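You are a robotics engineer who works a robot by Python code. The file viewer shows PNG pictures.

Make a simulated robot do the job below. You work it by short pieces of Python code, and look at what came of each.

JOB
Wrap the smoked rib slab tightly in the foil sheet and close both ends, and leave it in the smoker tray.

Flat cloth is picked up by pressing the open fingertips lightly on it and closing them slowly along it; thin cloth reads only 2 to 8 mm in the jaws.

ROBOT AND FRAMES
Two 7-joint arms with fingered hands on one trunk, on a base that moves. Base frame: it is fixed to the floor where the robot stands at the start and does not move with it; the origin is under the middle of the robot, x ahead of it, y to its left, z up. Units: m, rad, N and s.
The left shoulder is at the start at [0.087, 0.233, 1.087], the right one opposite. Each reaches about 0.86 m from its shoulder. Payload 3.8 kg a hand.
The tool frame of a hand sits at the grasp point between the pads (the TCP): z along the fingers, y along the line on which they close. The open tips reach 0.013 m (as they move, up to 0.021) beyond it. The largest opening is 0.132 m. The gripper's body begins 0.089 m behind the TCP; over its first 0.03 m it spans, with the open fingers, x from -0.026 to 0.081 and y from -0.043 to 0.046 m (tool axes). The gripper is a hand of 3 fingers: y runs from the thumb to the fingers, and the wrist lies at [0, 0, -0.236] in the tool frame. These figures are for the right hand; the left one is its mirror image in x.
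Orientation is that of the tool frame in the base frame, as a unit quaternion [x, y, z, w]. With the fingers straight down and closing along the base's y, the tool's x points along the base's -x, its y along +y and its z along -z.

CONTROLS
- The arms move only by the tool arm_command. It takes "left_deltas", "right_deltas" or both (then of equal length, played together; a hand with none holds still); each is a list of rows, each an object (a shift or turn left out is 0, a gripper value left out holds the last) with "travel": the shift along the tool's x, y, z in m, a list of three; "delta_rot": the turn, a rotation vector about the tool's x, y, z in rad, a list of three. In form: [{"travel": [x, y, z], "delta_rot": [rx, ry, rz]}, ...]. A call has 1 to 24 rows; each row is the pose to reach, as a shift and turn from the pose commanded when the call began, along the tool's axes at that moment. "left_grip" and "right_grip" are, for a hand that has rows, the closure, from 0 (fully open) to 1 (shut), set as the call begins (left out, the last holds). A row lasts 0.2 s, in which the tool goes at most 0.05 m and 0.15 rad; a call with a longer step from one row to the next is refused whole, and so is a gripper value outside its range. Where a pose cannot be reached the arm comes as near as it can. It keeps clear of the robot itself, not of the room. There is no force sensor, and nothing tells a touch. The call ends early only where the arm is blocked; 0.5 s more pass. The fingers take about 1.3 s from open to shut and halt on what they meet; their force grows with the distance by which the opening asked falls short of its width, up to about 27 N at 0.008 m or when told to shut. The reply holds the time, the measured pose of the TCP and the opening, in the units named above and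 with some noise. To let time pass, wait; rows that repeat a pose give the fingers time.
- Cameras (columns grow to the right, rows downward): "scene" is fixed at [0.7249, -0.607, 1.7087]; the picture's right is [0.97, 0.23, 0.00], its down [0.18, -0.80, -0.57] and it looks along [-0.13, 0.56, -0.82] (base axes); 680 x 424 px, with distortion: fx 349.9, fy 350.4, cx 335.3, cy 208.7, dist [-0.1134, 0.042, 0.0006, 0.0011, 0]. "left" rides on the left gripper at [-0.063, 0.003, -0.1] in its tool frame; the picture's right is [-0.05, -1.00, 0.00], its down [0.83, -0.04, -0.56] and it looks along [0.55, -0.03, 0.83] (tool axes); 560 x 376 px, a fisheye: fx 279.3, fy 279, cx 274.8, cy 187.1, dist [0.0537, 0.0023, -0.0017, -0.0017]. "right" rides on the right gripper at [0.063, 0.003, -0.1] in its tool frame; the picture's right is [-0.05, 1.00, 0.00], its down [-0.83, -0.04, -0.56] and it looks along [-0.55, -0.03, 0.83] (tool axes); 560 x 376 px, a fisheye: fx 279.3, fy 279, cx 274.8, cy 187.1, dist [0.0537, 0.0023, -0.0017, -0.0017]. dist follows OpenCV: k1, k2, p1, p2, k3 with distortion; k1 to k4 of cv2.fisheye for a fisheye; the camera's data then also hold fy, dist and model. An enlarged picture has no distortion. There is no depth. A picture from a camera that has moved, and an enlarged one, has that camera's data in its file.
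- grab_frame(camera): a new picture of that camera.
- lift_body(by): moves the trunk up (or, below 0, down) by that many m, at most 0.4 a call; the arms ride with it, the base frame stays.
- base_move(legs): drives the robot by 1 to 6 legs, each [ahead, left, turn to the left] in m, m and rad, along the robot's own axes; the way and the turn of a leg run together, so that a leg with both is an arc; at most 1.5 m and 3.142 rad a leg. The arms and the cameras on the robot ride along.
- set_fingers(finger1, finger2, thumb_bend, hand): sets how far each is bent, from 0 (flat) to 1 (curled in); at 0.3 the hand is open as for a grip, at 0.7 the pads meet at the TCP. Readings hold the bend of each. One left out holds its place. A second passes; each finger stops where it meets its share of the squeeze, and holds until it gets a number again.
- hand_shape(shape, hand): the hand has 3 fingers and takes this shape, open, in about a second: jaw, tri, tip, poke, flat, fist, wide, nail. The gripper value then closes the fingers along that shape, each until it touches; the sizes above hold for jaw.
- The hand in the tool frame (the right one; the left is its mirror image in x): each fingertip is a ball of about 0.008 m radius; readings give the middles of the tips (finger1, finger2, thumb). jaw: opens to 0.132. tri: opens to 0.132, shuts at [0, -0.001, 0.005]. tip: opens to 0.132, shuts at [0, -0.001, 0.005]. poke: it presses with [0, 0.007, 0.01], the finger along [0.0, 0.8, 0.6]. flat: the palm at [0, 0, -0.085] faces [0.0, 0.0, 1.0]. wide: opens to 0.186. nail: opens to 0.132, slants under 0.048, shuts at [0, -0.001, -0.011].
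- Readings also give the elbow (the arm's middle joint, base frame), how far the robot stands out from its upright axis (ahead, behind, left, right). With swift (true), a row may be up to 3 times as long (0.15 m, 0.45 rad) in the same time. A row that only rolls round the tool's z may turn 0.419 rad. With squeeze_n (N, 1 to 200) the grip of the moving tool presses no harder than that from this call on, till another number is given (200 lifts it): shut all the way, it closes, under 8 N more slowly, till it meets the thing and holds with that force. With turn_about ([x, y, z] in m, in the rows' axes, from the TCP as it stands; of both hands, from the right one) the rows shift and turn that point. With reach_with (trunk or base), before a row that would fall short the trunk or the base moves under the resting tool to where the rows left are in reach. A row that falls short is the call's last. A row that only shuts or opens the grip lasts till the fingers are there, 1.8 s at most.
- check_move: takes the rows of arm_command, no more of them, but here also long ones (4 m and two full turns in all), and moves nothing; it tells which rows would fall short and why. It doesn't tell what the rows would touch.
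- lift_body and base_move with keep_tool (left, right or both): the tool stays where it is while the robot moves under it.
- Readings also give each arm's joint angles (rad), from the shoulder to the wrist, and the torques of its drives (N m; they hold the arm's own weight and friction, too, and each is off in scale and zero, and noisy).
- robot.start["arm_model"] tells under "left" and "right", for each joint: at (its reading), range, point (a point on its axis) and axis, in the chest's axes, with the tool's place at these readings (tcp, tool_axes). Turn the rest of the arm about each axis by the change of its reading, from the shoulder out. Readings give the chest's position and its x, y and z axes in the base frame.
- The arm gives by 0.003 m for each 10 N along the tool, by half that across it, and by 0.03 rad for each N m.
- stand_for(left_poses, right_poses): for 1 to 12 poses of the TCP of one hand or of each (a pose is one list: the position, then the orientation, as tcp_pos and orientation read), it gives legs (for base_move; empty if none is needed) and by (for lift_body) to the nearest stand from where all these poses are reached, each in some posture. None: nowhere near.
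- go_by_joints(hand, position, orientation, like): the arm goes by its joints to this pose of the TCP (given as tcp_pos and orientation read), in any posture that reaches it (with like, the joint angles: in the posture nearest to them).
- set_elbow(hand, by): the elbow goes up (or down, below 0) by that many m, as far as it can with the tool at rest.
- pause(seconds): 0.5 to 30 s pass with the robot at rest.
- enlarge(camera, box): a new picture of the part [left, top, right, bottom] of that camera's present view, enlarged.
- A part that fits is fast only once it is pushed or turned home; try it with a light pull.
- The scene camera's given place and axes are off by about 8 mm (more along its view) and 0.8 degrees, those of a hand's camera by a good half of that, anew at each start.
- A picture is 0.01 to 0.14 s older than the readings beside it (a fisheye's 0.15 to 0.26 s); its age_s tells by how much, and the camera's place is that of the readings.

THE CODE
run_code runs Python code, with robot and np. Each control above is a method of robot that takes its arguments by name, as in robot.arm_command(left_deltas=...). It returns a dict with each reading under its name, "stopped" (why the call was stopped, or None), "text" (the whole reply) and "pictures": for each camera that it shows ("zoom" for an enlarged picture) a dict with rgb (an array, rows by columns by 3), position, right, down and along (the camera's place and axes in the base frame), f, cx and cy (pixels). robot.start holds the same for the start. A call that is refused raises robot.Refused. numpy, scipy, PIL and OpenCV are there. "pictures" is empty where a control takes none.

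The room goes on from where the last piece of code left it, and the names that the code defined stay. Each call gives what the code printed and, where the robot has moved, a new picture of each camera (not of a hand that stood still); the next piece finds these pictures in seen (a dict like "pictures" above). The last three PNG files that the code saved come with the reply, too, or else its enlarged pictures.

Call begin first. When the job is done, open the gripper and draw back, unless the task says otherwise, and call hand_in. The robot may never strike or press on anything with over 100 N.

Request:
begin()

```text
The code runs in /workdir/runs/start0.
t: 0.0
left_tcp_pos: [0.4925, 0.1131, 1.1105]
left_orientation: [0.0, 1.0, 0.0, 0.0]
left_grip_width: 0.1318
left_shape: jaw
left_bend: [0.3, 0.3, 0.3]
left_fingertips: [[-0.0121, 0.0738, 0.0051], [0.0123, 0.0738, 0.0052], [0.0, -0.0748, 0.0039]]
left_joint angles: [2.302, 0.963, -1.066, 1.485, -1.218, 2.011, -0.407]
left_joint torques: [15.37, 3.11, 5.91, -1.73, -0.16, 0.01, 0.04]
left_elbow: [0.364, 0.3464, 1.2087]
right_tcp_pos: [0.4056, -0.171, 1.061]
right_orientation: [-0.001, 1.0, 0.001, 0.001]
right_grip_width: 0.132
right_shape: jaw
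right_bend: [0.3, 0.3, 0.3]
right_fingertips: [[0.0121, 0.0739, 0.0048], [-0.0116, 0.0735, 0.0054], [0.0008, -0.0746, 0.004]]
right_joint angles: [2.03, 1.19, -0.787, 1.988, 2.021, -2.011, -0.159]
right_joint torques: [16.8, 5.28, 2.89, -1.59, 0.1, 0.01, -0.01]
right_elbow: [0.3399, -0.4236, 1.1603]
trunk travel left (down, up): [-0.375, 0.107]
robot x, y, heading: [0.0, 0.0008, -0.001]
stands out: [0.581, 0.28, 0.42, 0.499]
chest position: [0.0415, -0.0002, 1.0741]
chest axes: [[0.8929, 0.0, -0.4503], [0.0, 1.0, 0.0], [0.4503, 0.0, 0.8929]]
at 0 s; pictures: scene, right, left
```

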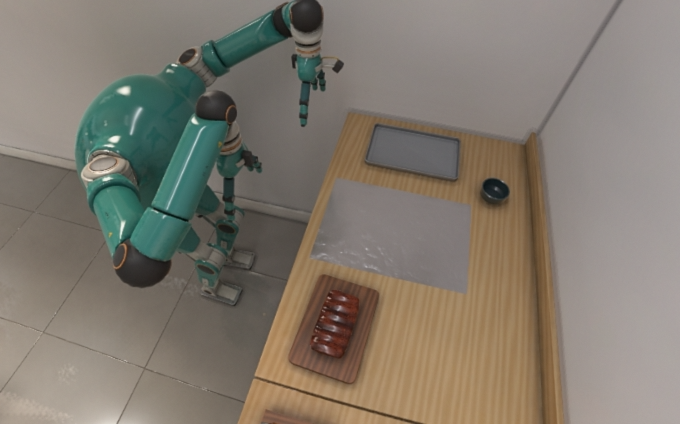

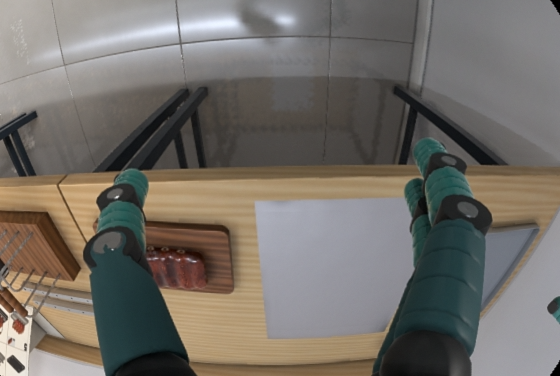

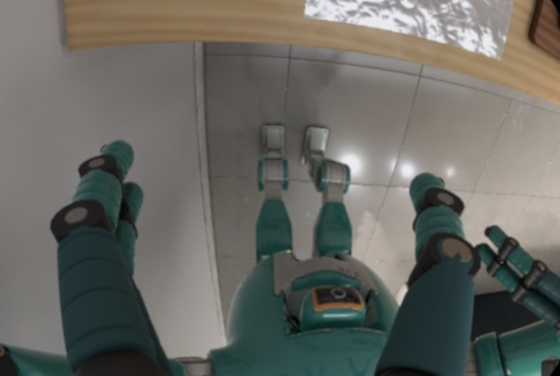

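```python
import json
print(robot.start.keys())
print(robot.start['arm_model'])
for k,p in robot.start['pictures'].items():
    print(k,{a:b for a,b in p.items() if a!='rgb'})
r=robot.enlarge(camera='scene',box=[270,100,550,400])
print({a:b for a,b in r['pictures']['zoom'].items() if a!='rgb'}, r['pictures']['zoom']['rgb'].shape)
r=robot.enlarge(camera='scene',box=[280,260,400,390])
r=robot.enlarge(camera='scene',box=[300,110,520,300])
```

```text
dict_keys(['stopped', 'text', 't', 'left_tcp_pos', 'left_orientation', 'left_grip_width', 'left_shape', 'left_bend', 'left_fingertips', 'left_joint angles', 'left_joint torques', 'left_elbow', 'right_tcp_pos', 'right_orientation', 'right_grip_width', 'right_shape', 'right_bend', 'right_fingertips', 'right_joint angles', 'right_joint torques', 'right_elbow', 'trunk travel left (down, up)', 'robot x, y, heading', 'stands out', 'chest position', 'chest axes', 'pictures', 'arm_model'])
{'left': {'at': [2.30279, 0.96429, -1.0664, 1.48562, -1.21789, 2.00992, -0.40631], 'range': [[-1.15192, 2.96706], [-0.40143, 2.56563], [-2.56563, 2.56563], [0.03491, 2.51327], [-2.86234, 2.86234], [-2.00713, 2.00713], [-3.00197, 3.00197]], 'point': [[0.02, 0.1739, 0.0], [0.0352, 0.2328, 0.0325], [0.0918, 0.2748, 0.0988], [0.2263, 0.3468, 0.2677], [0.2556, 0.2826, 0.3381], [0.2815, 0.1144, 0.4476], [0.3062, 0.1144, 0.3985]], 'axis': [[0.0, -0.9553, -0.2955], [-0.6683, -0.2198, 0.7106], [-0.5857, -0.4334, -0.6849], [0.8067, -0.2299, -0.5444], [-0.128, 0.8314, -0.5408], [0.8202, 0.3953, 0.4136], [-0.4503, 0.0002, 0.8929]], 'slides': [False, False, False, False, False, False, False], 'tcp': [0.3879, 0.1143, 0.2365], 'tool_axes': [[-0.8929, -0.0001, -0.4503], [0.0, 1.0, -0.0002], [0.4503, -0.0002, -0.8929]]}, 'right': {'at': [2.03069, 1.18962, -0.78714,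 1.9881, 2.02109, -2.00992, -0.15865], 'range': [[-1.15192, 2.96706], [-0.40143, 2.56563], [-2.56563, 2.56563], [0.03491, 2.51327], [-2.86234, 2.86234], [-2.00713, 2.00713], [-3.00197, 3.00197]], 'point': [[0.02, -0.1739, 0.0], [0.0383, -0.2342, 0.0281], [0.0929, -0.298, 0.0762], [0.2256, -0.4266, 0.2091], [0.2368, -0.3511, 0.2733], [0.2238, -0.1702, 0.3631], [0.2487, -0.1702, 0.314]], 'axis': [[0.0, -0.9553, 0.2955], [0.4438, -0.2648, -0.8561], [0.5644, -0.6595, 0.4965], [-0.8057, -0.309, 0.5053], [-0.0644, 0.8938, 0.4439], [0.8808, -0.1582, 0.4463], [0.452, -0.0002, -0.892]], 'slides': [False, False, False, False, False, False, False], 'tcp': [0.3306, -0.1702, 0.1523], 'tool_axes': [[-0.892, 0.0002, -0.452], [0.0003, 1.0, -0.0001], [0.452, -0.0002, -0.892]]}}
scene {'position': array([ 0.7249, -0.607 ,  1.7087]), 'right': array([0.9744, 0.225 , 0.    ]), 'down': array([ 0.1845, -0.7987, -0.5728]), 'along': array([-0.1289,  0.5581, -0.8197]), 'f': 349.9, 'cx': 335.3, 'cy': 208.7, 'fy': 350.4, 'dist': array([-0.1134,  0.042 ,  0.0006,  0.0011,  0.    ]), 'model': 'radial', 'age_s': 0.124}
right {'position': array([ 0.3425, -0.1661,  1.1619]), 'right': array([ 0.0512,  0.9986, -0.0011]), 'down': array([ 0.8302, -0.042 ,  0.5559]), 'along': array([ 0.555 , -0.0293, -0.8313]), 'f': 279.3, 'cx': 274.8, 'cy': 187.1, 'fy': 279.0, 'dist': array([ 0.0537,  0.0023, -0.0017, -0.0017]), 'model': 'fisheye', 'age_s': 0.199}
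left {'position': array([0.5559, 0.1169, 1.2123]), 'right': array([ 5.160e-02, -9.986e-01,  4.000e-04]), 'down': array([-0.8309, -0.0427,  0.5549]), 'along': array([-0.5542, -0.0289, -0.8319]), 'f': 279.3, 'cx': 274.8, 'cy': 187.1, 'fy': 279.0, 'dist': array([ 0.0537,  0.0023, -0.0017, -0.0017]), 'model': 'fisheye', 'age_s': 0.214}
{'position': array([ 0.7249, -0.607 ,  1.7087]), 'right': array([0.9744, 0.225 , 0.    ]), 'down': array([ 0.1845, -0.7987, -0.5728]), 'along': array([-0.1289,  0.5581, -0.8197]), 'f': 467.3, 'cx': 232.8, 'cy': 152.2, 'age_s': 0.124} (423, 680, 3)
at 0 s; pictures: 002_zoom.png, 003_zoom.png, 004_zoom.png
```

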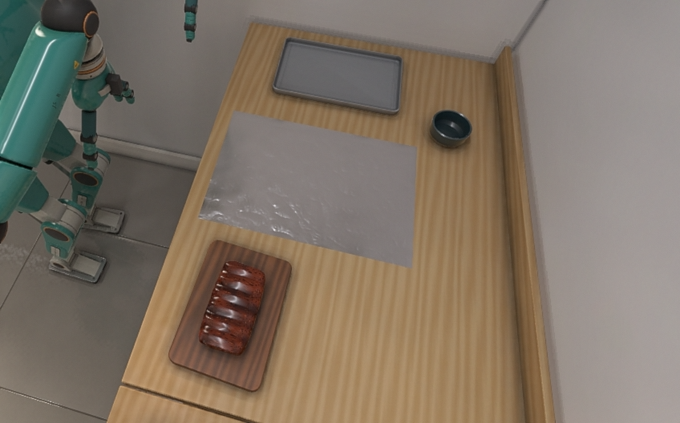

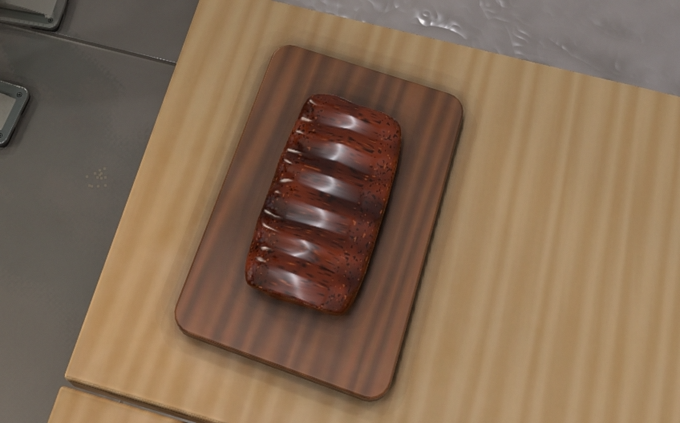

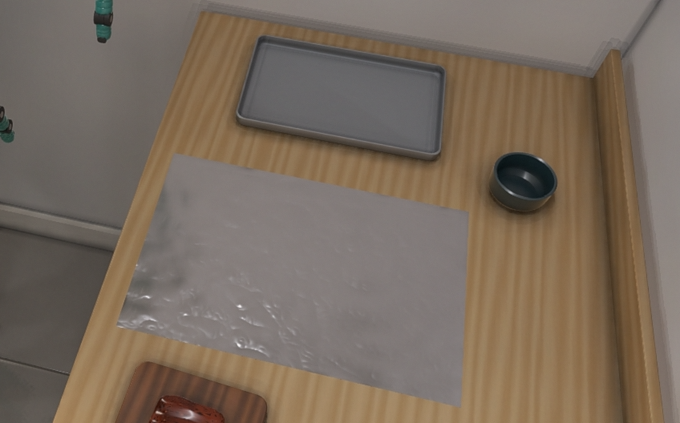

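```python
import cv2, numpy as np
from PIL import Image, ImageDraw
from scipy.spatial.transform import Rotation as Rot
np.set_printoptions(precision=4,suppress=True,linewidth=160)
def ray(p,u,v):
    f=p['f'];fy=p.get('fy',f)
    K=np.array([[f,0,p['cx']],[0,fy,p['cy']],[0,0,1.]])
    pt=np.array([[[u,v]]],float)
    if p.get('model')=='fisheye':
        n=cv2.fisheye.undistortPoints(pt,K,np.array(p['dist'],float))[0,0]
    elif p.get('model')=='radial':
        n=cv2.undistortPoints(pt,K,np.array(p['dist'],float))[0,0]
    else: n=[(u-p['cx'])/f,(v-p['cy'])/fy]
    d=np.array(p['right'])*n[0]+np.array(p['down'])*n[1]+np.array(p['along'])
    return np.array(p['position']),d/np.linalg.norm(d)
def onz(p,u,v,z):
    o,d=ray(p,u,v); return o+d*(z-o[2])/d[2]
def proj(p,X):
    X=np.atleast_2d(np.array(X,float))-p['position']
    c=np.stack([X@p['right'],X@p['down'],X@p['along']],1)
    f=p['f'];fy=p.get('fy',f)
    if p.get('model')=='fisheye':
        r=np.hypot(c[:,0],c[:,1])+1e-12;th=np.arctan2(r,c[:,2]);k=p['dist']
        td=th*(1+k[0]*th**2+k[1]*th**4+k[2]*th**6+k[3]*th**8)
        return np.stack([p['cx']+f*td*c[:,0]/r,p['cy']+fy*td*c[:,1]/r],1)
    x=c[:,0]/c[:,2];y=c[:,1]/c[:,2]
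    if p.get('model')=='radial':
        k1,k2,p1,p2,k3=p['dist'];r2=x*x+y*y;s=1+k1*r2+k2*r2**2+k3*r2**3
        x,y=x*s+2*p1*x*y+p2*(r2+2*x*x),y*s+p1*(r2+2*y*y)+2*p2*x*y
    return np.stack([p['cx']+f*x,p['cy']+fy*y],1)
def tri(*obs):
    A=np.zeros((3,3));b=np.zeros(3);rs=[ray(*o) for o in obs]
    for o,d in rs:
        M=np.eye(3)-np.outer(d,d);A+=M;b+=M@o
    X=np.linalg.solve(A,b)
    return X,[round(float(np.linalg.norm(np.cross(X-o,d))),4) for o,d in rs]
S0=robot.start['pictures']
s,R_,L_=S0['scene'],S0['right'],S0['left']
print('foil near right',tri((s,311,258),(R_,255,200),(L_,503,59)))
print('foil near left',tri((s,335,179),(L_,305,18)))
print('foil far right',tri((s,466,292),(R_,267,338)))
print('table corner left near',tri((s,349,112),(L_,67,48)))
Image.fromarray(R_['rgb']).resize((1120,752),Image.LANCZOS).save('r.png')
Image.fromarray(L_['rgb']).resize((1120,752),Image.LANCZOS).save('l.png')
Image.fromarray(s['rgb']).resize((1360,848),Image.LANCZOS).save('s.png')
```

```text
foil near right (array([ 0.5618, -0.2048,  0.8651]), [0.0032, 0.0018, 0.0027])
foil near left (array([0.5626, 0.082 , 0.859 ]), [0.0021, 0.0021])
foil far right (array([ 0.9773, -0.2132,  0.8586]), [0.0051, 0.0051])
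table corner left near (array([0.54  , 0.4018, 0.863 ]), [0.0037, 0.0037])
at 0 s; pictures: r.png, l.png, s.png
```

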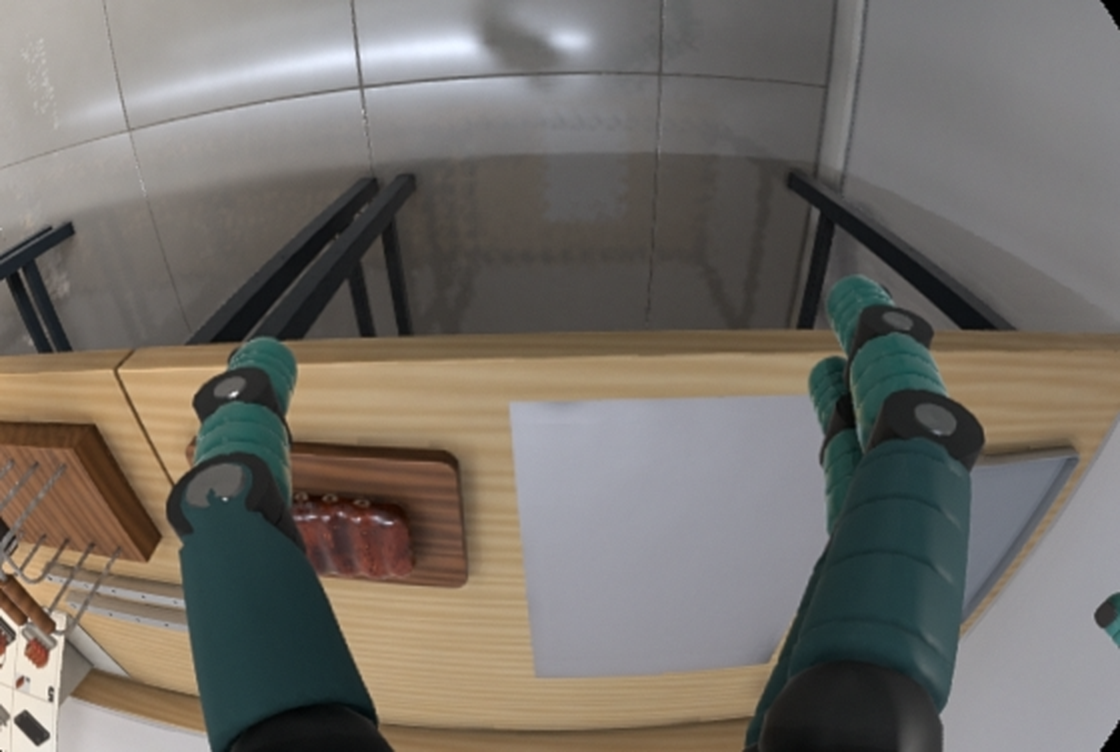

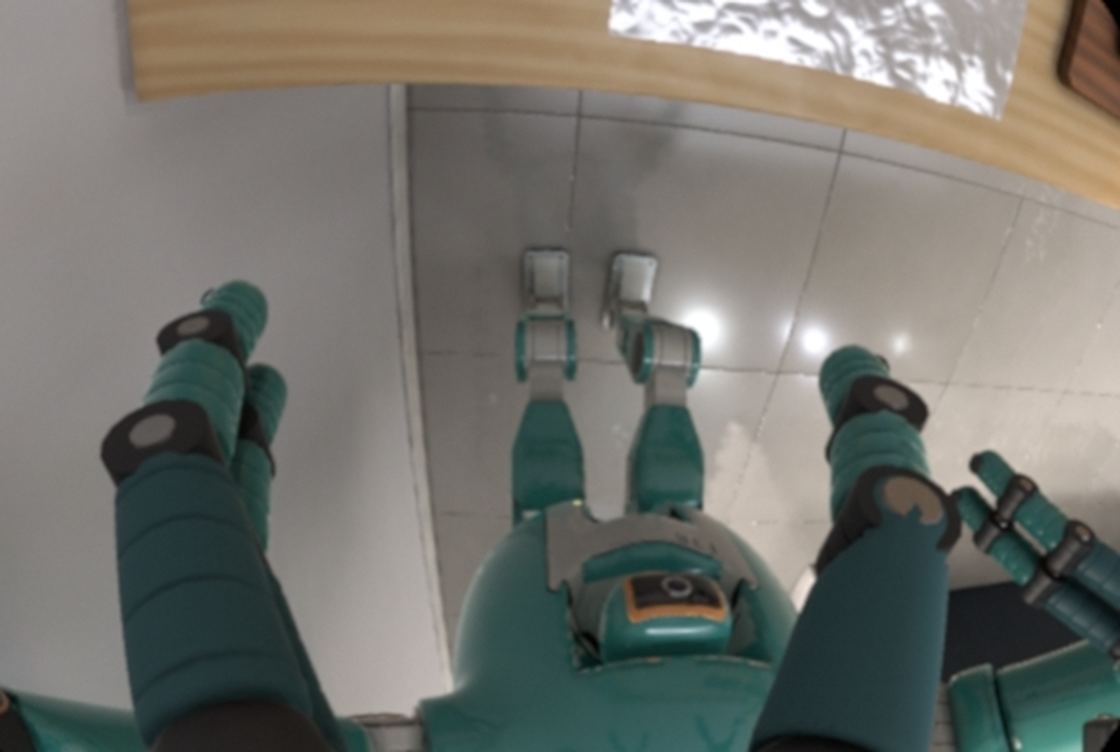

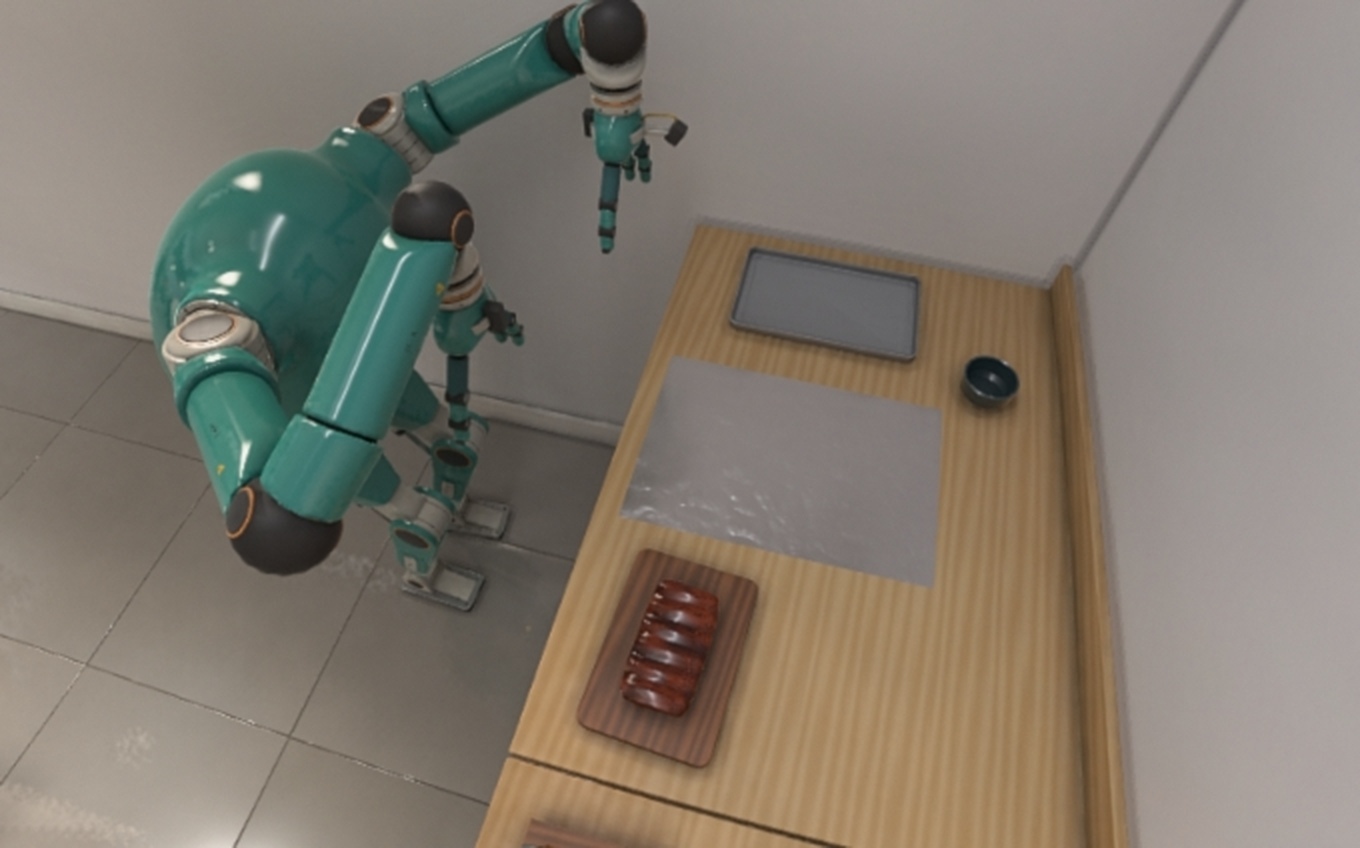

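```python
Z=0.86
for n,(u,v),z in [('foil nr',(621,517),Z),('foil nl',(671,357),Z),('foil fl',(942,409),Z),('foil fr',(933,585),Z),
 ('tray nr',(730,323),Z+.02),('tray nl',(750,249),Z+.02),('tray fl',(921,277),Z+.02),('tray fr',(915,358),Z+.02),
 ('bowl',(991,375),Z+.04),('board1',(643,547),Z+.015),('board2',(759,580),Z+.015),('board3',(708,767),Z+.015),('board4',(576,720),Z+.015),
 ('slab1',(660,580),Z+.04),('slab2',(720,594),Z+.04),('slab3',(683,716),Z+.04),('slab4',(620,695),Z+.04),('table near',(510,753),Z),('table corner',(697,224),Z),('back',(1050,290),Z)]:
    print(n,onz(s,u/2,v/2,z))
r=robot.enlarge(camera='right',box=[130,200,250,310])
r=robot.enlarge(camera='right',box=[0,200,120,376])
r=robot.enlarge(camera='scene',box=[200,340,400,424])
```

```text
foil nr [ 0.563  -0.2037  0.86  ]
foil nl [0.5659 0.084  0.86  ]
foil fl [0.9887 0.0786 0.86  ]
foil fr [ 0.9804 -0.2096  0.86  ]
tray nr [0.6457 0.1579 0.88  ]
tray nl [0.6492 0.339  0.88  ]
tray fl [0.9469 0.3399 0.88  ]
tray fr [0.9401 0.1529 0.88  ]
bowl [1.0505 0.1282 0.9   ]
board1 [ 0.6049 -0.2461  0.875 ]
board2 [ 0.7582 -0.2572  0.875 ]
board3 [ 0.739  -0.4862  0.875 ]
board4 [ 0.5831 -0.4715  0.875 ]
slab1 [ 0.6394 -0.2946  0.9   ]
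slab2 [ 0.7141 -0.2958  0.9   ]
slab3 [ 0.7012 -0.4441  0.9   ]
slab4 [ 0.6276 -0.438   0.9   ]
table near [ 0.518  -0.5219  0.86  ]
table corner [0.5407 0.4074 0.86  ]
back [1.181  0.3881 0.86  ]
at 0 s; pictures: 005_zoom.png, 006_zoom.png, 007_zoom.png
```

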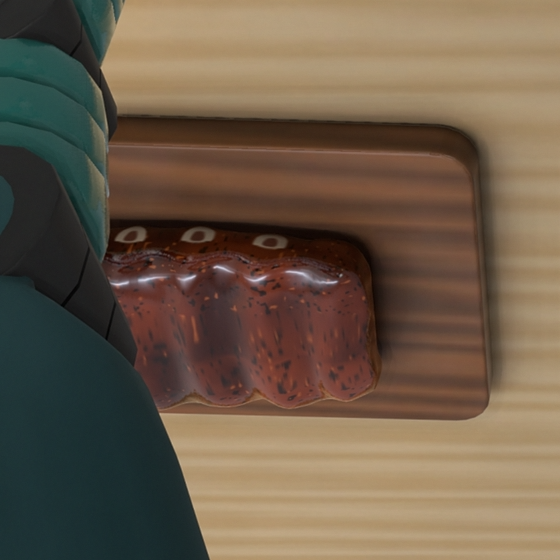

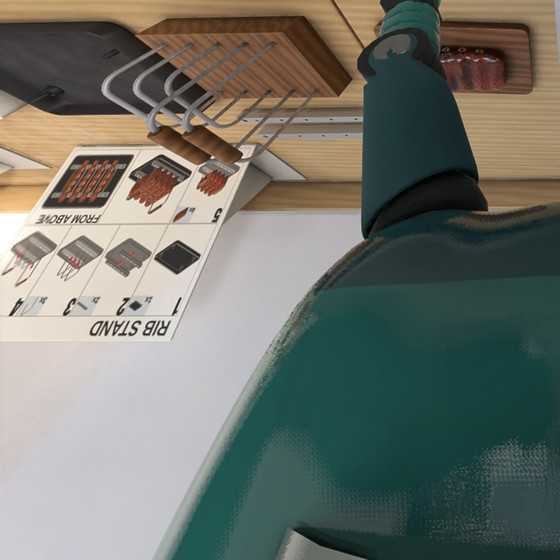

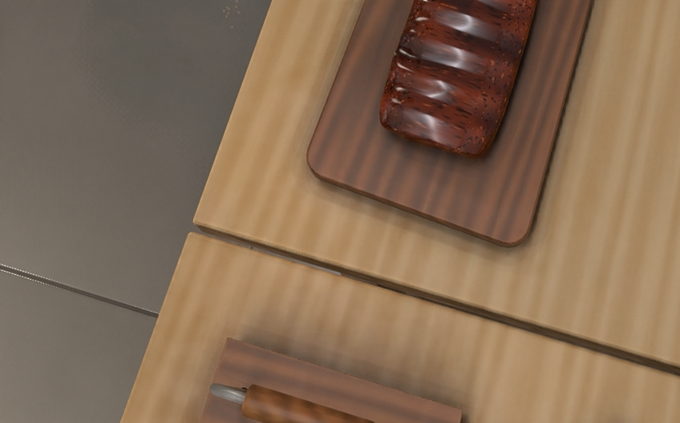

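```python
print('wall base',onz(L_,408/2,100/2,0),onz(L_,440/2,600/2,0),onz(R_,822/2,130/2,0), onz(s,600/2,445/2,0),onz(s,100/2,332/2,0))
print('feet',onz(L_,545/2,248/2,0.02),onz(L_,635/2,254/2,0.02))
print('legs',onz(R_,792/2,175/2,0),onz(R_,410/2,175/2,0))
def down(yaw):
    # tool pointing down, tool y along base direction at angle yaw (deg) from +x
    a=np.radians(yaw);y=np.array([np.cos(a),np.sin(a),0]);z=np.array([0,0,-1.]);return Rot.from_matrix(np.stack([np.cross(y,z),y,z],1))
def pose(p,R): return list(map(float,p))+list(map(float,R.as_quat()))
for yaw in (0,180):
    print(yaw,robot.stand_for(right_poses=[pose([.67,-.37,.89],down(yaw)),pose([.76,-.06,.88],down(yaw)),pose([.96,-.13,.87],down(yaw)),pose([.58,-.13,.87],down(yaw))])['text'])
    print(yaw,robot.stand_for(left_poses=[pose([.76,-.06,.88],down(yaw)),pose([.96,.0,.87],down(yaw)),pose([.58,.0,.87],down(yaw))])['text'])
```

```text
wall base [0.4254 0.4076 0.    ] [-1.325   0.4446  0.    ] [0.5204 0.4061 0.    ] [ 0.2784  0.4152 -0.    ] [-1.5776  0.4626  0.    ]
feet [0.1035 0.1035 0.02  ] [ 0.1014 -0.1022  0.02  ]
legs [0.6237 0.3463 0.    ] [ 0.5975 -0.4755  0.    ]
0 legs: [[0.3, -0.075, 0.0], [0.0, 0.0, 0.524]]
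by: -0.2
0 legs: [[0.3, 0.0, 0.0], [0.0, 0.0, -0.524]]
by: -0.2
180 legs: [[0.3, -0.075, 0.0], [0.0, 0.0, 0.262]]
by: -0.1
180 legs: [[0.3, 0.0, 0.0], [0.0, 0.0, -0.524]]
by: -0.2
at 0 s; pictures: scene
```

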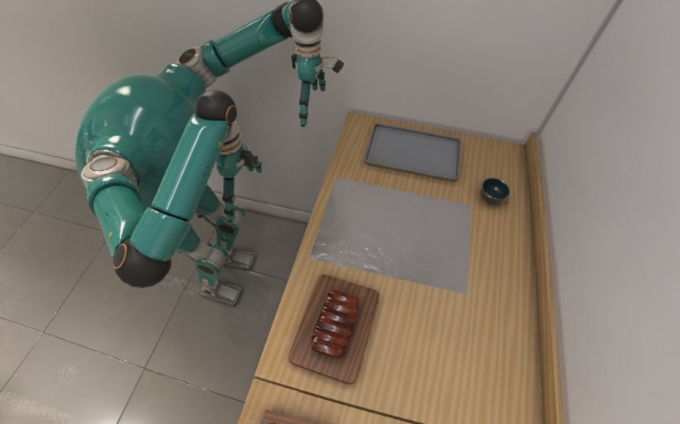

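```python
ST={}
CMD={}
def upd(r):
    for k,v in r.items():
        if k not in('pictures','text'): ST[k]=v
    return r
def meas(h): return np.array(ST[h+'_tcp_pos'],float),Rot.from_quat(ST[h+'_orientation'])
def sync(*hs):
    for h in hs or ('left','right'): CMD[h]=meas(h)
def rep(*hs):
    for h in hs or ('left','right'):
        p,R=meas(h);M=R.as_matrix()
        print(h,'p',p,'y',M[:,1].round(3),'z',M[:,2].round(3),'w',ST[h+'_grip_width'],'elb',np.array(ST[h+'_elbow']),'q',np.array(ST[h+'_joint angles']))
    print('t',ST['t'],'stop',ST['stopped'],'base',ST['robot x, y, heading'],'out',ST['stands out'],'trunk',ST['trunk travel left (down, up)'])
upd(robot.start)
r=upd(robot.base_move(legs=[[0,-0.12,0],[0.24,0,0]]))
print(r['text']);sync()
```

```text
t: 3.4
left_tcp_pos: [0.7339, -0.0028, 1.1109]
left_orientation: [0.0, 1.0, 0.0, 0.0]
left_grip_width: 0.1318
left_shape: jaw
left_bend: [0.3, 0.3, 0.3]
left_fingertips: [[-0.0121, 0.0738, 0.0051], [0.0123, 0.0738, 0.0052], [0.0, -0.0748, 0.0039]]
left_joint angles: [2.302, 0.963, -1.066, 1.485, -1.218, 2.011, -0.407]
left_joint torques: [15.43, 3.4, 6.15, -1.86, -0.13, 0.07, 0.02]
left_elbow: [0.6041, 0.2305, 1.2103]
right_tcp_pos: [0.6438, -0.2876, 1.0604]
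right_orientation: [-0.001, 1.0, 0.001, 0.001]
right_grip_width: 0.132
right_shape: jaw
right_bend: [0.3, 0.3, 0.3]
right_fingertips: [[0.0121, 0.0739, 0.0048], [-0.0116, 0.0735, 0.0054], [0.0008, -0.0746, 0.004]]
right_joint angles: [2.03, 1.189, -0.787, 1.988, 2.021, -2.011, -0.159]
right_joint torques: [16.87, 5.72, 2.7, -1.77, 0.15, -0.01, -0.02]
right_elbow: [0.5738, -0.5428, 1.158]
trunk travel left (down, up): [-0.375, 0.107]
robot x, y, heading: [0.2414, -0.1139, -0.001]
stands out: [0.582, 0.28, 0.42, 0.499]
chest position: [0.2808, -0.1171, 1.0746]
chest axes: [[0.8926, 0.0, -0.4508], [0.0, 1.0, 0.0], [0.4508, 0.0, 0.8926]]
at 3 s; pictures: scene, right, left
```

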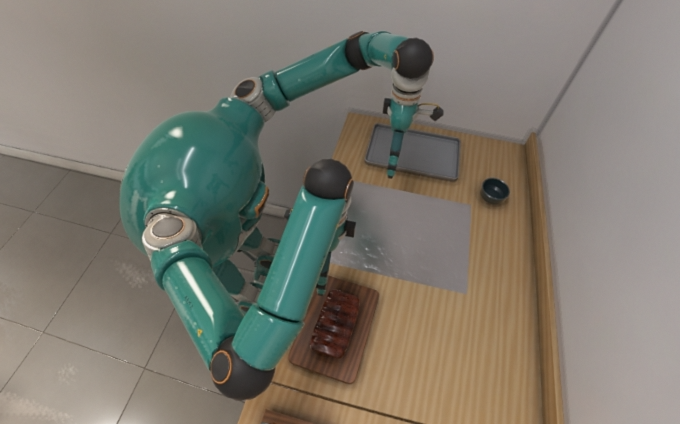

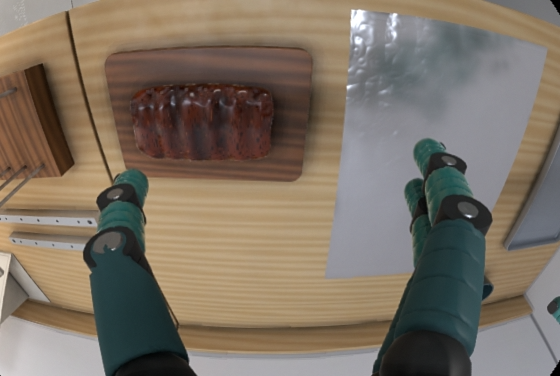

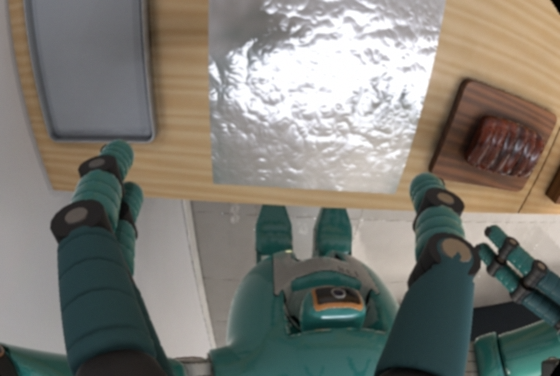

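```python
from scipy.spatial.transform import Slerp
PIC={}
def interp(p0,R0,p1,R1,n):
    dr=(R0.inv()*R1).as_rotvec()
    return [(p0+(p1-p0)*k/n,R0*Rot.from_rotvec(dr*k/n)) for k in range(1,n+1)]
def nsteps(p0,R0,p1,R1,step,rstep):
    return max(1,int(np.ceil(np.linalg.norm(p1-p0)/step-1e-6)),int(np.ceil((R0.inv()*R1).magnitude()/rstep-1e-6)))
def plan(wps,step=0.03,rstep=0.12):
    # wps: list of dicts hand->(p,R or None)
    hs=sorted({h for w in wps for h in w});cur={h:CMD[h] for h in hs};rows={h:[] for h in hs}
    for w in wps:
        tg={}
        for h in hs:
            p,R=w.get(h,(None,None))
            tg[h]=(cur[h][0] if p is None else np.array(p,float),cur[h][1] if R is None else R)
        n=max(nsteps(*cur[h],*tg[h],step,rstep) for h in hs)
        for h in hs: rows[h]+=interp(*cur[h],*tg[h],n);cur[h]=tg[h]
    return rows
def todelta(h,rows):
    p0,R0=CMD[h]
    return [{'travel':[float(x) for x in R0.inv().apply(p-p0)],'delta_rot':[float(x) for x in (R0.inv()*R).as_rotvec()]} for p,R in rows]
def run(rows,**kw):
    n=len(next(iter(rows.values())))
    for i in range(0,n,24):
        a={h+'_deltas':todelta(h,rows[h][i:i+24]) for h in rows}
        r=upd(robot.arm_command(**a,**kw))
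        PIC.update(r['pictures'])
        if r['stopped']:
            print('STOPPED',r['stopped']);sync(*rows);return False
        for h in rows: CMD[h]=rows[h][i:i+24][-1]
    for h in rows:
        p,R=meas(h);e=p-CMD[h][0];er=(R*CMD[h][1].inv()).magnitude()
        if np.linalg.norm(e)>0.004 or er>0.04: print(' err',h,e,round(er,3))
    return True
def mv(h,p=None,R=None,step=0.03,rstep=0.12,grip=None,**kw):
    if grip is not None: kw[h+'_grip']=grip
    return run(plan([{h:(p,R)}],step,rstep),**kw)
def mvs(h,wps,step=0.03,rstep=0.12,grip=None,**kw):
    if grip is not None: kw[h+'_grip']=grip
    return run(plan([{h:w} for w in wps],step,rstep),**kw)
def mv2(l,r,step=0.03,rstep=0.12,**kw):
    return run(plan([{'left':l,'right':r}],step,rstep),**kw)
def chk(h,wps):
    r=robot.check_move(**{h+'_deltas':todelta(h,[(np.array(p,float),R) for p,R in wps])});print(r['text']);return r
def grab(c):
    r=robot.grab_frame(camera=c);PIC[c]=r['pictures'][c];return PIC[c]
def zoom(c,box):
    return robot.enlarge(camera=c,box=[int(b) for b in box])['pictures']['zoom']
def big(p,name,k=2):
    im=Image.fromarray(p['rgb']);im.resize((im.width*k,im.height*k),Image.LANCZOS).save(name)
A1=dict(seen)
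zr=zoom('right',[95,30,325,200])
chk('right',[([.67,-.33,1.02],down(0)),([.67,-.365,.89],down(0)),([.67,-.365,.97],down(0)),([.75,-.06,.97],down(0)),([.75,-.06,.875],down(0))])
chk('right',[([.67,-.33,1.02],down(179)),([.67,-.365,.89],down(179)),([.67,-.365,.97],down(179)),([.75,-.06,.97],down(179)),([.75,-.06,.875],down(179))])
```

```text
right hand would fall short: row 4, 5 (row 4: the arm would meet the other arm; short by 0.049 m and 0.0 rad; the last pose is in reach with the trunk moved by 0.05 m; with reach_with the robot looks for a place from which the rows are in reach)
right fingertips at the last pose, as now bent (base frame): [[0.825, -0.049, 0.87], [0.825, -0.073, 0.87], [0.676, -0.061, 0.871]]
right hand would fall short: row 4, 5 (row 4: the arm would meet the other arm; short by 0.049 m and 0.0 rad; the last pose is in reach with the trunk moved by 0.05 m; with reach_with the robot looks for a place from which the rows are in reach)
right fingertips at the last pose, as now bent (base frame): [[0.676, -0.071, 0.87], [0.677, -0.047, 0.87], [0.826, -0.062, 0.871]]
at 3 s; pictures: scene, 015_zoom.png
```

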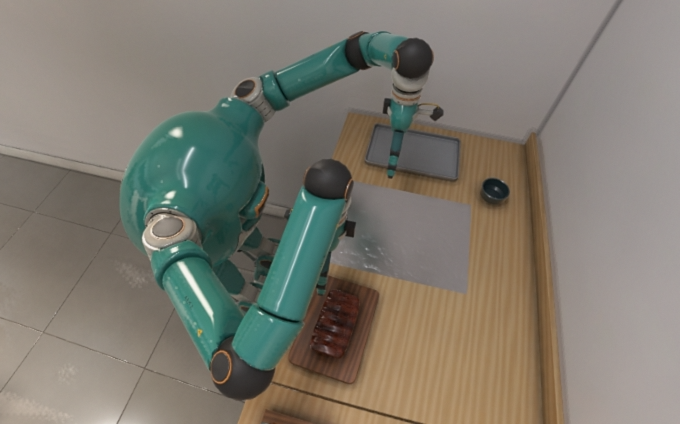

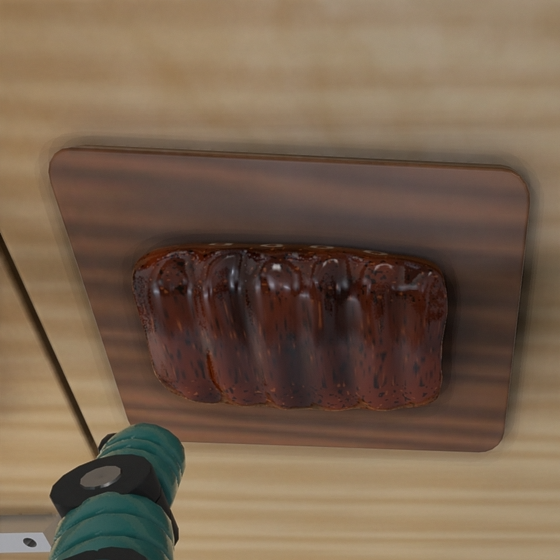

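```python
def ortho(p,z,x0,x1,y0,y1,name=None,res=None,grid=0.02):
    # top view: up = +x, left = +y
    res=res or max(x1-x0,y1-y0)/800
    xs=np.arange(x1,x0,-res);ys=np.arange(y1,y0,-res)
    X,Y=np.meshgrid(xs,ys,indexing='ij')
    uv=proj(p,np.stack([X.ravel(),Y.ravel(),np.full(X.size,z)],1)).astype(np.float32)
    im=cv2.remap(p['rgb'],uv[:,0].reshape(X.shape),uv[:,1].reshape(X.shape),cv2.INTER_CUBIC)
    im=Image.fromarray(im);d=ImageDraw.Draw(im,'RGBA')
    if grid:
        for x in np.arange(np.ceil(x0/grid)*grid,x1,grid):
            v=(x1-x)/res;d.line([(0,v),(im.width,v)],fill=(0,255,255,60));d.text((2,v-10),'%.2f'%x,fill=(255,255,0,255))
        for y in np.arange(np.ceil(y0/grid)*grid,y1,grid):
            u=(y1-y)/res;d.line([(u,0),(u,im.height)],fill=(0,255,255,60));d.text((u+1,2),'%.2f'%y,fill=(255,255,0,255))
    if name: im.save(name)
    return im
mv('left',[.72,.07,1.08]);rep('left')
mv('left',[.72,.13,1.06]);rep('left')
mv('right',[.67,-.36,1.0],down(-3));rep('right')
pr=grab('right')
ortho(pr,0.905,.56,.78,-.50,-.23,'o1.png')
ortho(A1['right'],0.905,.56,.78,-.50,-.23,'o2.png')
ortho(s,0.905,.56,.78,-.50,-.23,'o3.png')
```

```text
left p [0.7209 0.0718 1.0829] y [ 0.     1.    -0.002] z [ 0.    -0.002 -1.   ] w 0.1318 elb [0.5526 0.2991 1.2237] q [ 2.386  1.241 -1.323  1.676 -1.11   1.847 -0.538]
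t 4.5 stop None base [0.2419, -0.1139, -0.001] out [0.569, 0.28, 0.485, 0.499] trunk [-0.375, 0.107]
left p [0.7211 0.1285 1.0632] y [ 0.     1.    -0.002] z [ 0.    -0.002 -1.   ] w 0.1318 elb [0.5276 0.3392 1.2103] q [ 2.325  1.391 -1.337  1.735 -1.143  1.827 -0.653]
t 5.5 stop None base [0.2418, -0.1139, -0.001] out [0.568, 0.28, 0.526, 0.499] trunk [-0.375, 0.107]
right p [ 0.6699 -0.3616  1.0007] y [ 0.998 -0.058 -0.006] z [-0.006  0.    -1.   ] w 0.132 elb [ 0.5069 -0.6077  1.1781] q [ 2.08   1.492 -1.169  2.039  1.957 -1.735  1.129]
t 8.7 stop None base [0.2419, -0.1139, -0.001] out [0.568, 0.28, 0.526, 0.553] trunk [-0.375, 0.107]
at 9 s; pictures: scene, right, left, o1.png, o2.png, o3.png
```

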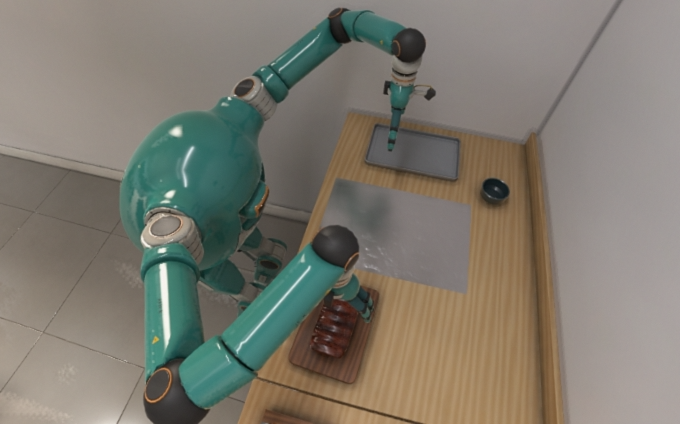

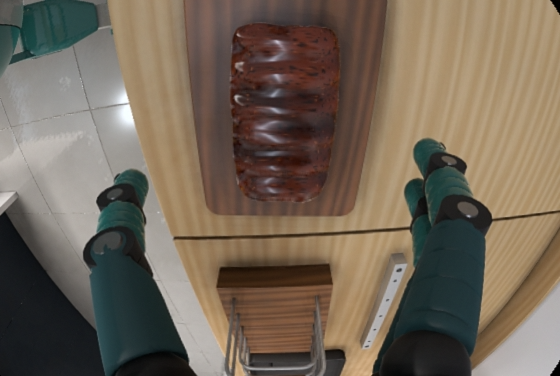

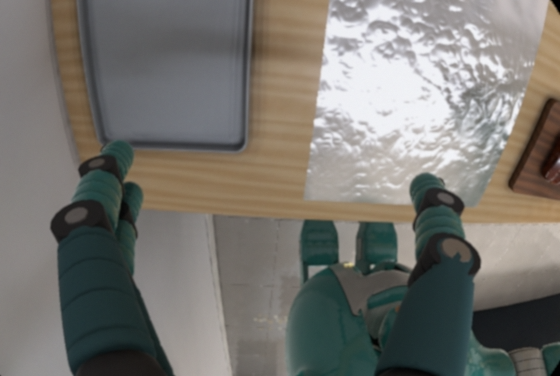

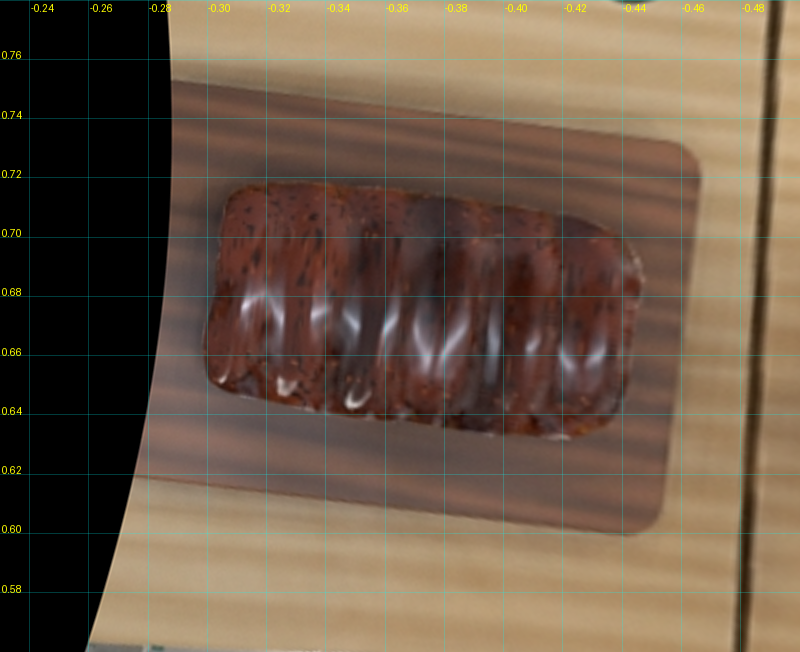

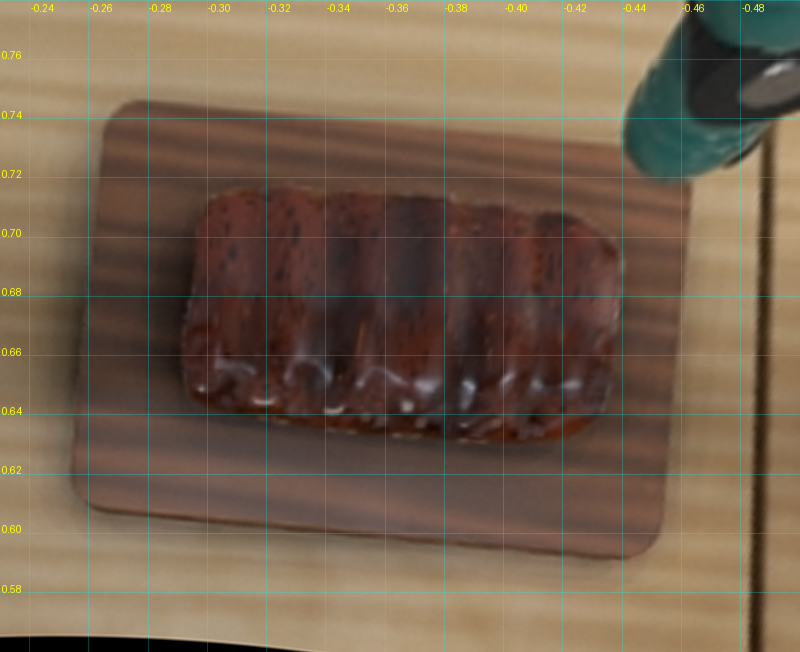

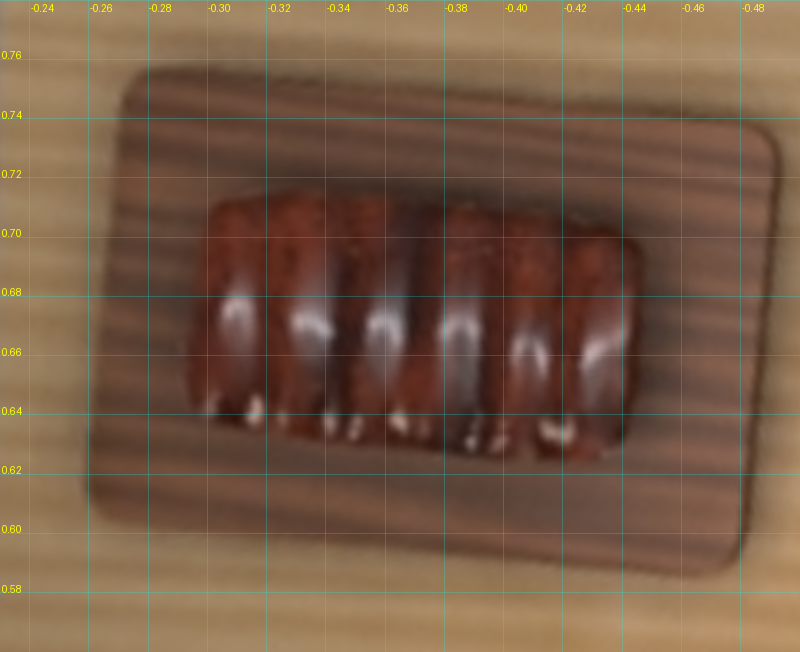

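```python
r=upd(robot.base_move(legs=[[0,-0.055,0]]));sync()
mv('right',[.675,-.369,0.98],down(-5));rep()
TIP={}
for g in (0.1,0.2,0.3,0.4,0.5,0.6,0.7,0.8,0.9,1.0):
    mv('right',grip=g);TIP[g]=(ST['right_grip_width'],np.array(ST['right_fingertips']));print(g,ST['right_grip_width'],ST['right_bend'],ST['right_fingertips'])
big(grab('right'),'closed.png')
mv('right',grip=0.1)
pr2=grab('right')
ortho(pr2,0.9,.56,.78,-.50,-.23,'o1.png')
```

```text
left p [0.7197 0.0733 1.0623] y [0. 1. 0.] z [ 0.  0. -1.] w 0.1318 elb [0.5228 0.2832 1.2113] q [ 2.334  1.389 -1.361  1.737 -1.141  1.815 -0.656]
right p [ 0.6748 -0.3683  0.9812] y [ 0.996 -0.088 -0.006] z [-0.006  0.    -1.   ] w 0.132 elb [ 0.5463 -0.6323  1.1726] q [ 2.079  1.349 -1.187  2.04   1.916 -1.696  1.288]
t 11.1 stop None base [0.2386, -0.1695, -0.0] out [0.568, 0.28, 0.526, 0.522] trunk [-0.377, 0.104]
0.1 0.116 [0.35, 0.35, 0.35] [[0.0118, 0.0659, 0.0059], [-0.0114, 0.0662, 0.0055], [-0.0002, -0.0677, 0.005]]
0.2 0.1022 [0.4, 0.4, 0.39] [[0.0124, 0.0577, 0.0054], [-0.0121, 0.0591, 0.0061], [-0.0001, -0.0587, 0.0054]]
0.3 0.0891 [0.43, 0.43, 0.43] [[0.0115, 0.0531, 0.0049], [-0.0114, 0.0533, 0.0048], [-0.0002, -0.0545, 0.0036]]
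0.4 0.0771 [0.46, 0.46, 0.47] [[0.0118, 0.0472, 0.0047], [-0.0117, 0.0468, 0.0048], [-0.0001, -0.0475, 0.0045]]
0.5 0.0656 [0.5, 0.5, 0.5] [[0.0116, 0.0411, 0.0052], [-0.0116, 0.0405, 0.0038], [0.0001, -0.0419, 0.0041]]
0.6 0.0449 [0.57, 0.57, 0.56] [[0.0117, 0.0294, 0.0053], [-0.0113, 0.0297, 0.005], [0.0004, -0.0286, 0.0017]]
0.7 0.0393 [0.58, 0.58, 0.58] [[0.0116, 0.0274, 0.0043], [-0.0127, 0.0282, 0.0056], [-0.0006, -0.029, 0.0039]]
0.8 0.0248 [0.64, 0.64, 0.63] [[0.0121, 0.0182, 0.0047], [-0.0124, 0.0177, 0.004], [0.0003, -0.0194, 0.0037]]
0.9 0.0129 [0.69, 0.69, 0.67] [[0.0121, 0.0108, 0.0029], [-0.0125, 0.0109, 0.0036], [0.0002, -0.0113, 0.0017]]
1.0 0.0 [0.72, 0.72, 0.71] [[0.0116, 0.0033, 0.0036], [-0.0117, 0.0034, 0.0034], [0.0001, -0.0029, 0.0018]]
at 24 s; pictures: scene, right, left, closed.png, o1.png
```

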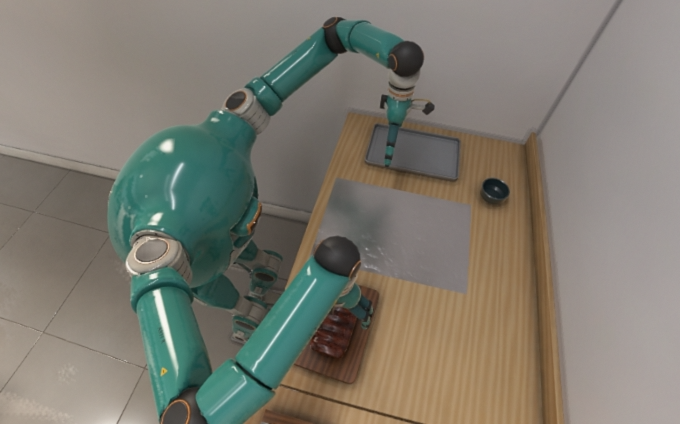

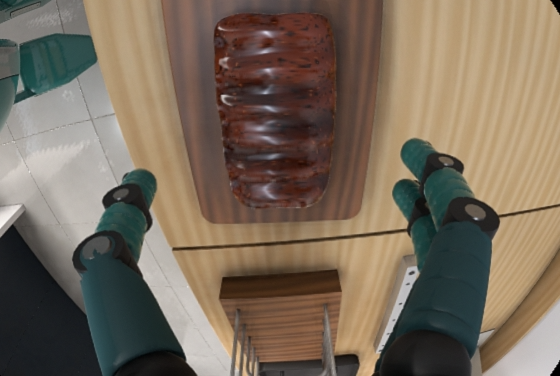

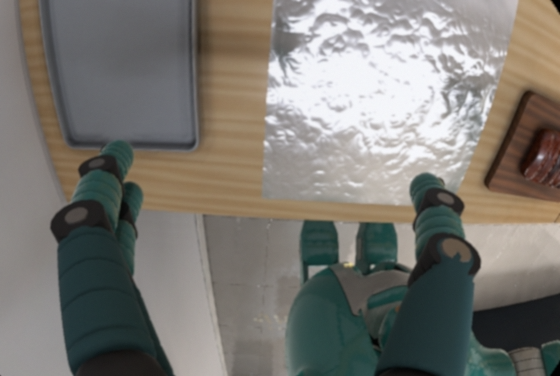

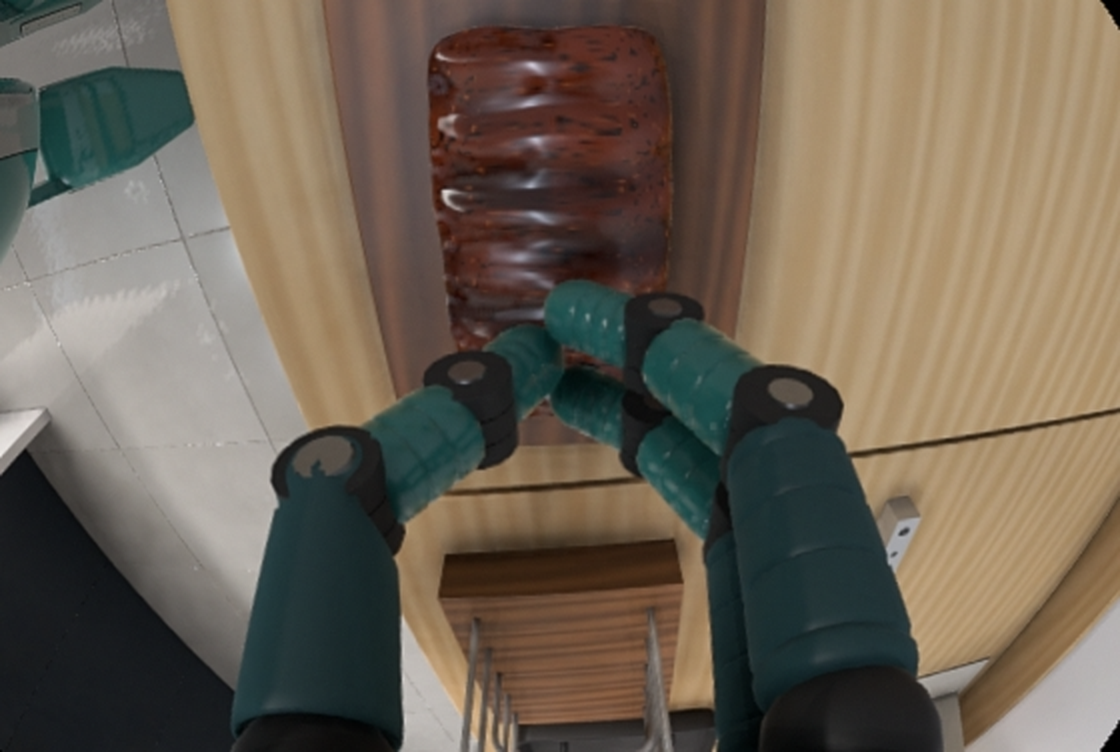

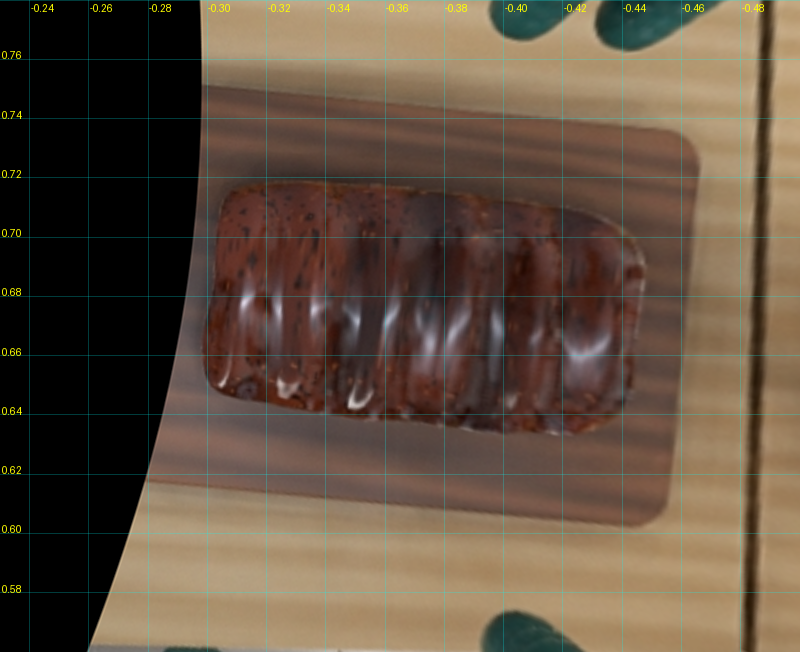

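```python
AM=robot.start['arm_model']
def fk(h,q=None):
    m=AM[h];q=np.array(ST[h+'_joint angles'] if q is None else q)
    C=np.array(ST['chest axes']).T;c=np.array(ST['chest position'])
    Rm=np.eye(3);t=np.zeros(3);P=[];A=[]
    for i in range(7):
        a=np.array(m['axis'][i]);p=np.array(m['point'][i])
        P.append(C@(Rm@p+t)+c);A.append(C@Rm@a)
        Ri=Rot.from_rotvec(a*(q[i]-m['at'][i])).as_matrix()
        t=Rm@(p-Ri@p)+t;Rm=Rm@Ri
    tcp=C@(Rm@np.array(m['tcp'])+t)+c
    return tcp,np.array(P),np.array(A)
def jac(h):
    tcp,P,A=fk(h);return np.cross(A,tcp-P).T
def tq(h): return np.array(ST[h+'_joint torques'])
def force(h,t0):
    return -np.linalg.lstsq(jac(h).T,tq(h)-t0,rcond=None)[0]
def tips(h):
    p,R=meas(h);return p+R.apply(np.array(ST[h+'_fingertips']))
def probe(h,z0,z1,dz=0.0015,lim=0.0022):
    x,y=CMD[h][0][:2];mv(h,[x,y,z0+0.004]);mv(h,[x,y,z0]);t0=tq(h);e0=meas(h)[0][2]-z0;f0=tips(h)[:,2].mean()-z0
    for z in np.arange(z0-dz,z1-1e-6,-dz):
        mv(h,[x,y,z]);F=force(h,t0);e=tips(h)[:,2].mean()-z-f0
        print(round(z,4),'meas',meas(h)[0][2],'tipz',tips(h)[:,2],'F',F.round(1),'w',ST[h+'_grip_width'])
        if e>lim or F[2]>10: break
print(fk('right')[0],meas('right')[0])
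mv('right',[.83,-.33,.95],grip=0.6)
probe('right',0.884,0.860)
mv('right',[.83,-.33,.95])
```

```text
[ 0.6749 -0.3676  0.9824] [ 0.6749 -0.368   0.9811]
0.8825 meas 0.8817 tipz [0.8767 0.8768 0.8781] F [-0.  -0.   0.1] w 0.0527
0.881 meas 0.8819 tipz [0.8769 0.877  0.8783] F [-0.3 -0.3  0.7] w 0.0527
0.8795 meas 0.8793 tipz [0.8743 0.8744 0.8757] F [-0.5 -0.2  1.1] w 0.0527
0.878 meas 0.877 tipz [0.872  0.8721 0.8734] F [0.2 0.  0.3] w 0.0527
0.8765 meas 0.875 tipz [0.87   0.8701 0.8714] F [ 0.4  1.2 -0.2] w 0.0527
0.875 meas 0.8746 tipz [0.8696 0.8697 0.871 ] F [0.2 0.2 1.9] w 0.0527
0.8735 meas 0.8746 tipz [0.8697 0.8697 0.871 ] F [0.1 0.6 5.2] w 0.0527
0.872 meas 0.8744 tipz [0.8696 0.8697 0.8706] F [ 0.2 -2.8  8.6] w 0.0527
0.8705 meas 0.8742 tipz [0.8695 0.8695 0.8703] F [-0.9 -3.2  9.3] w 0.0528
at 32 s; pictures: scene, right
```

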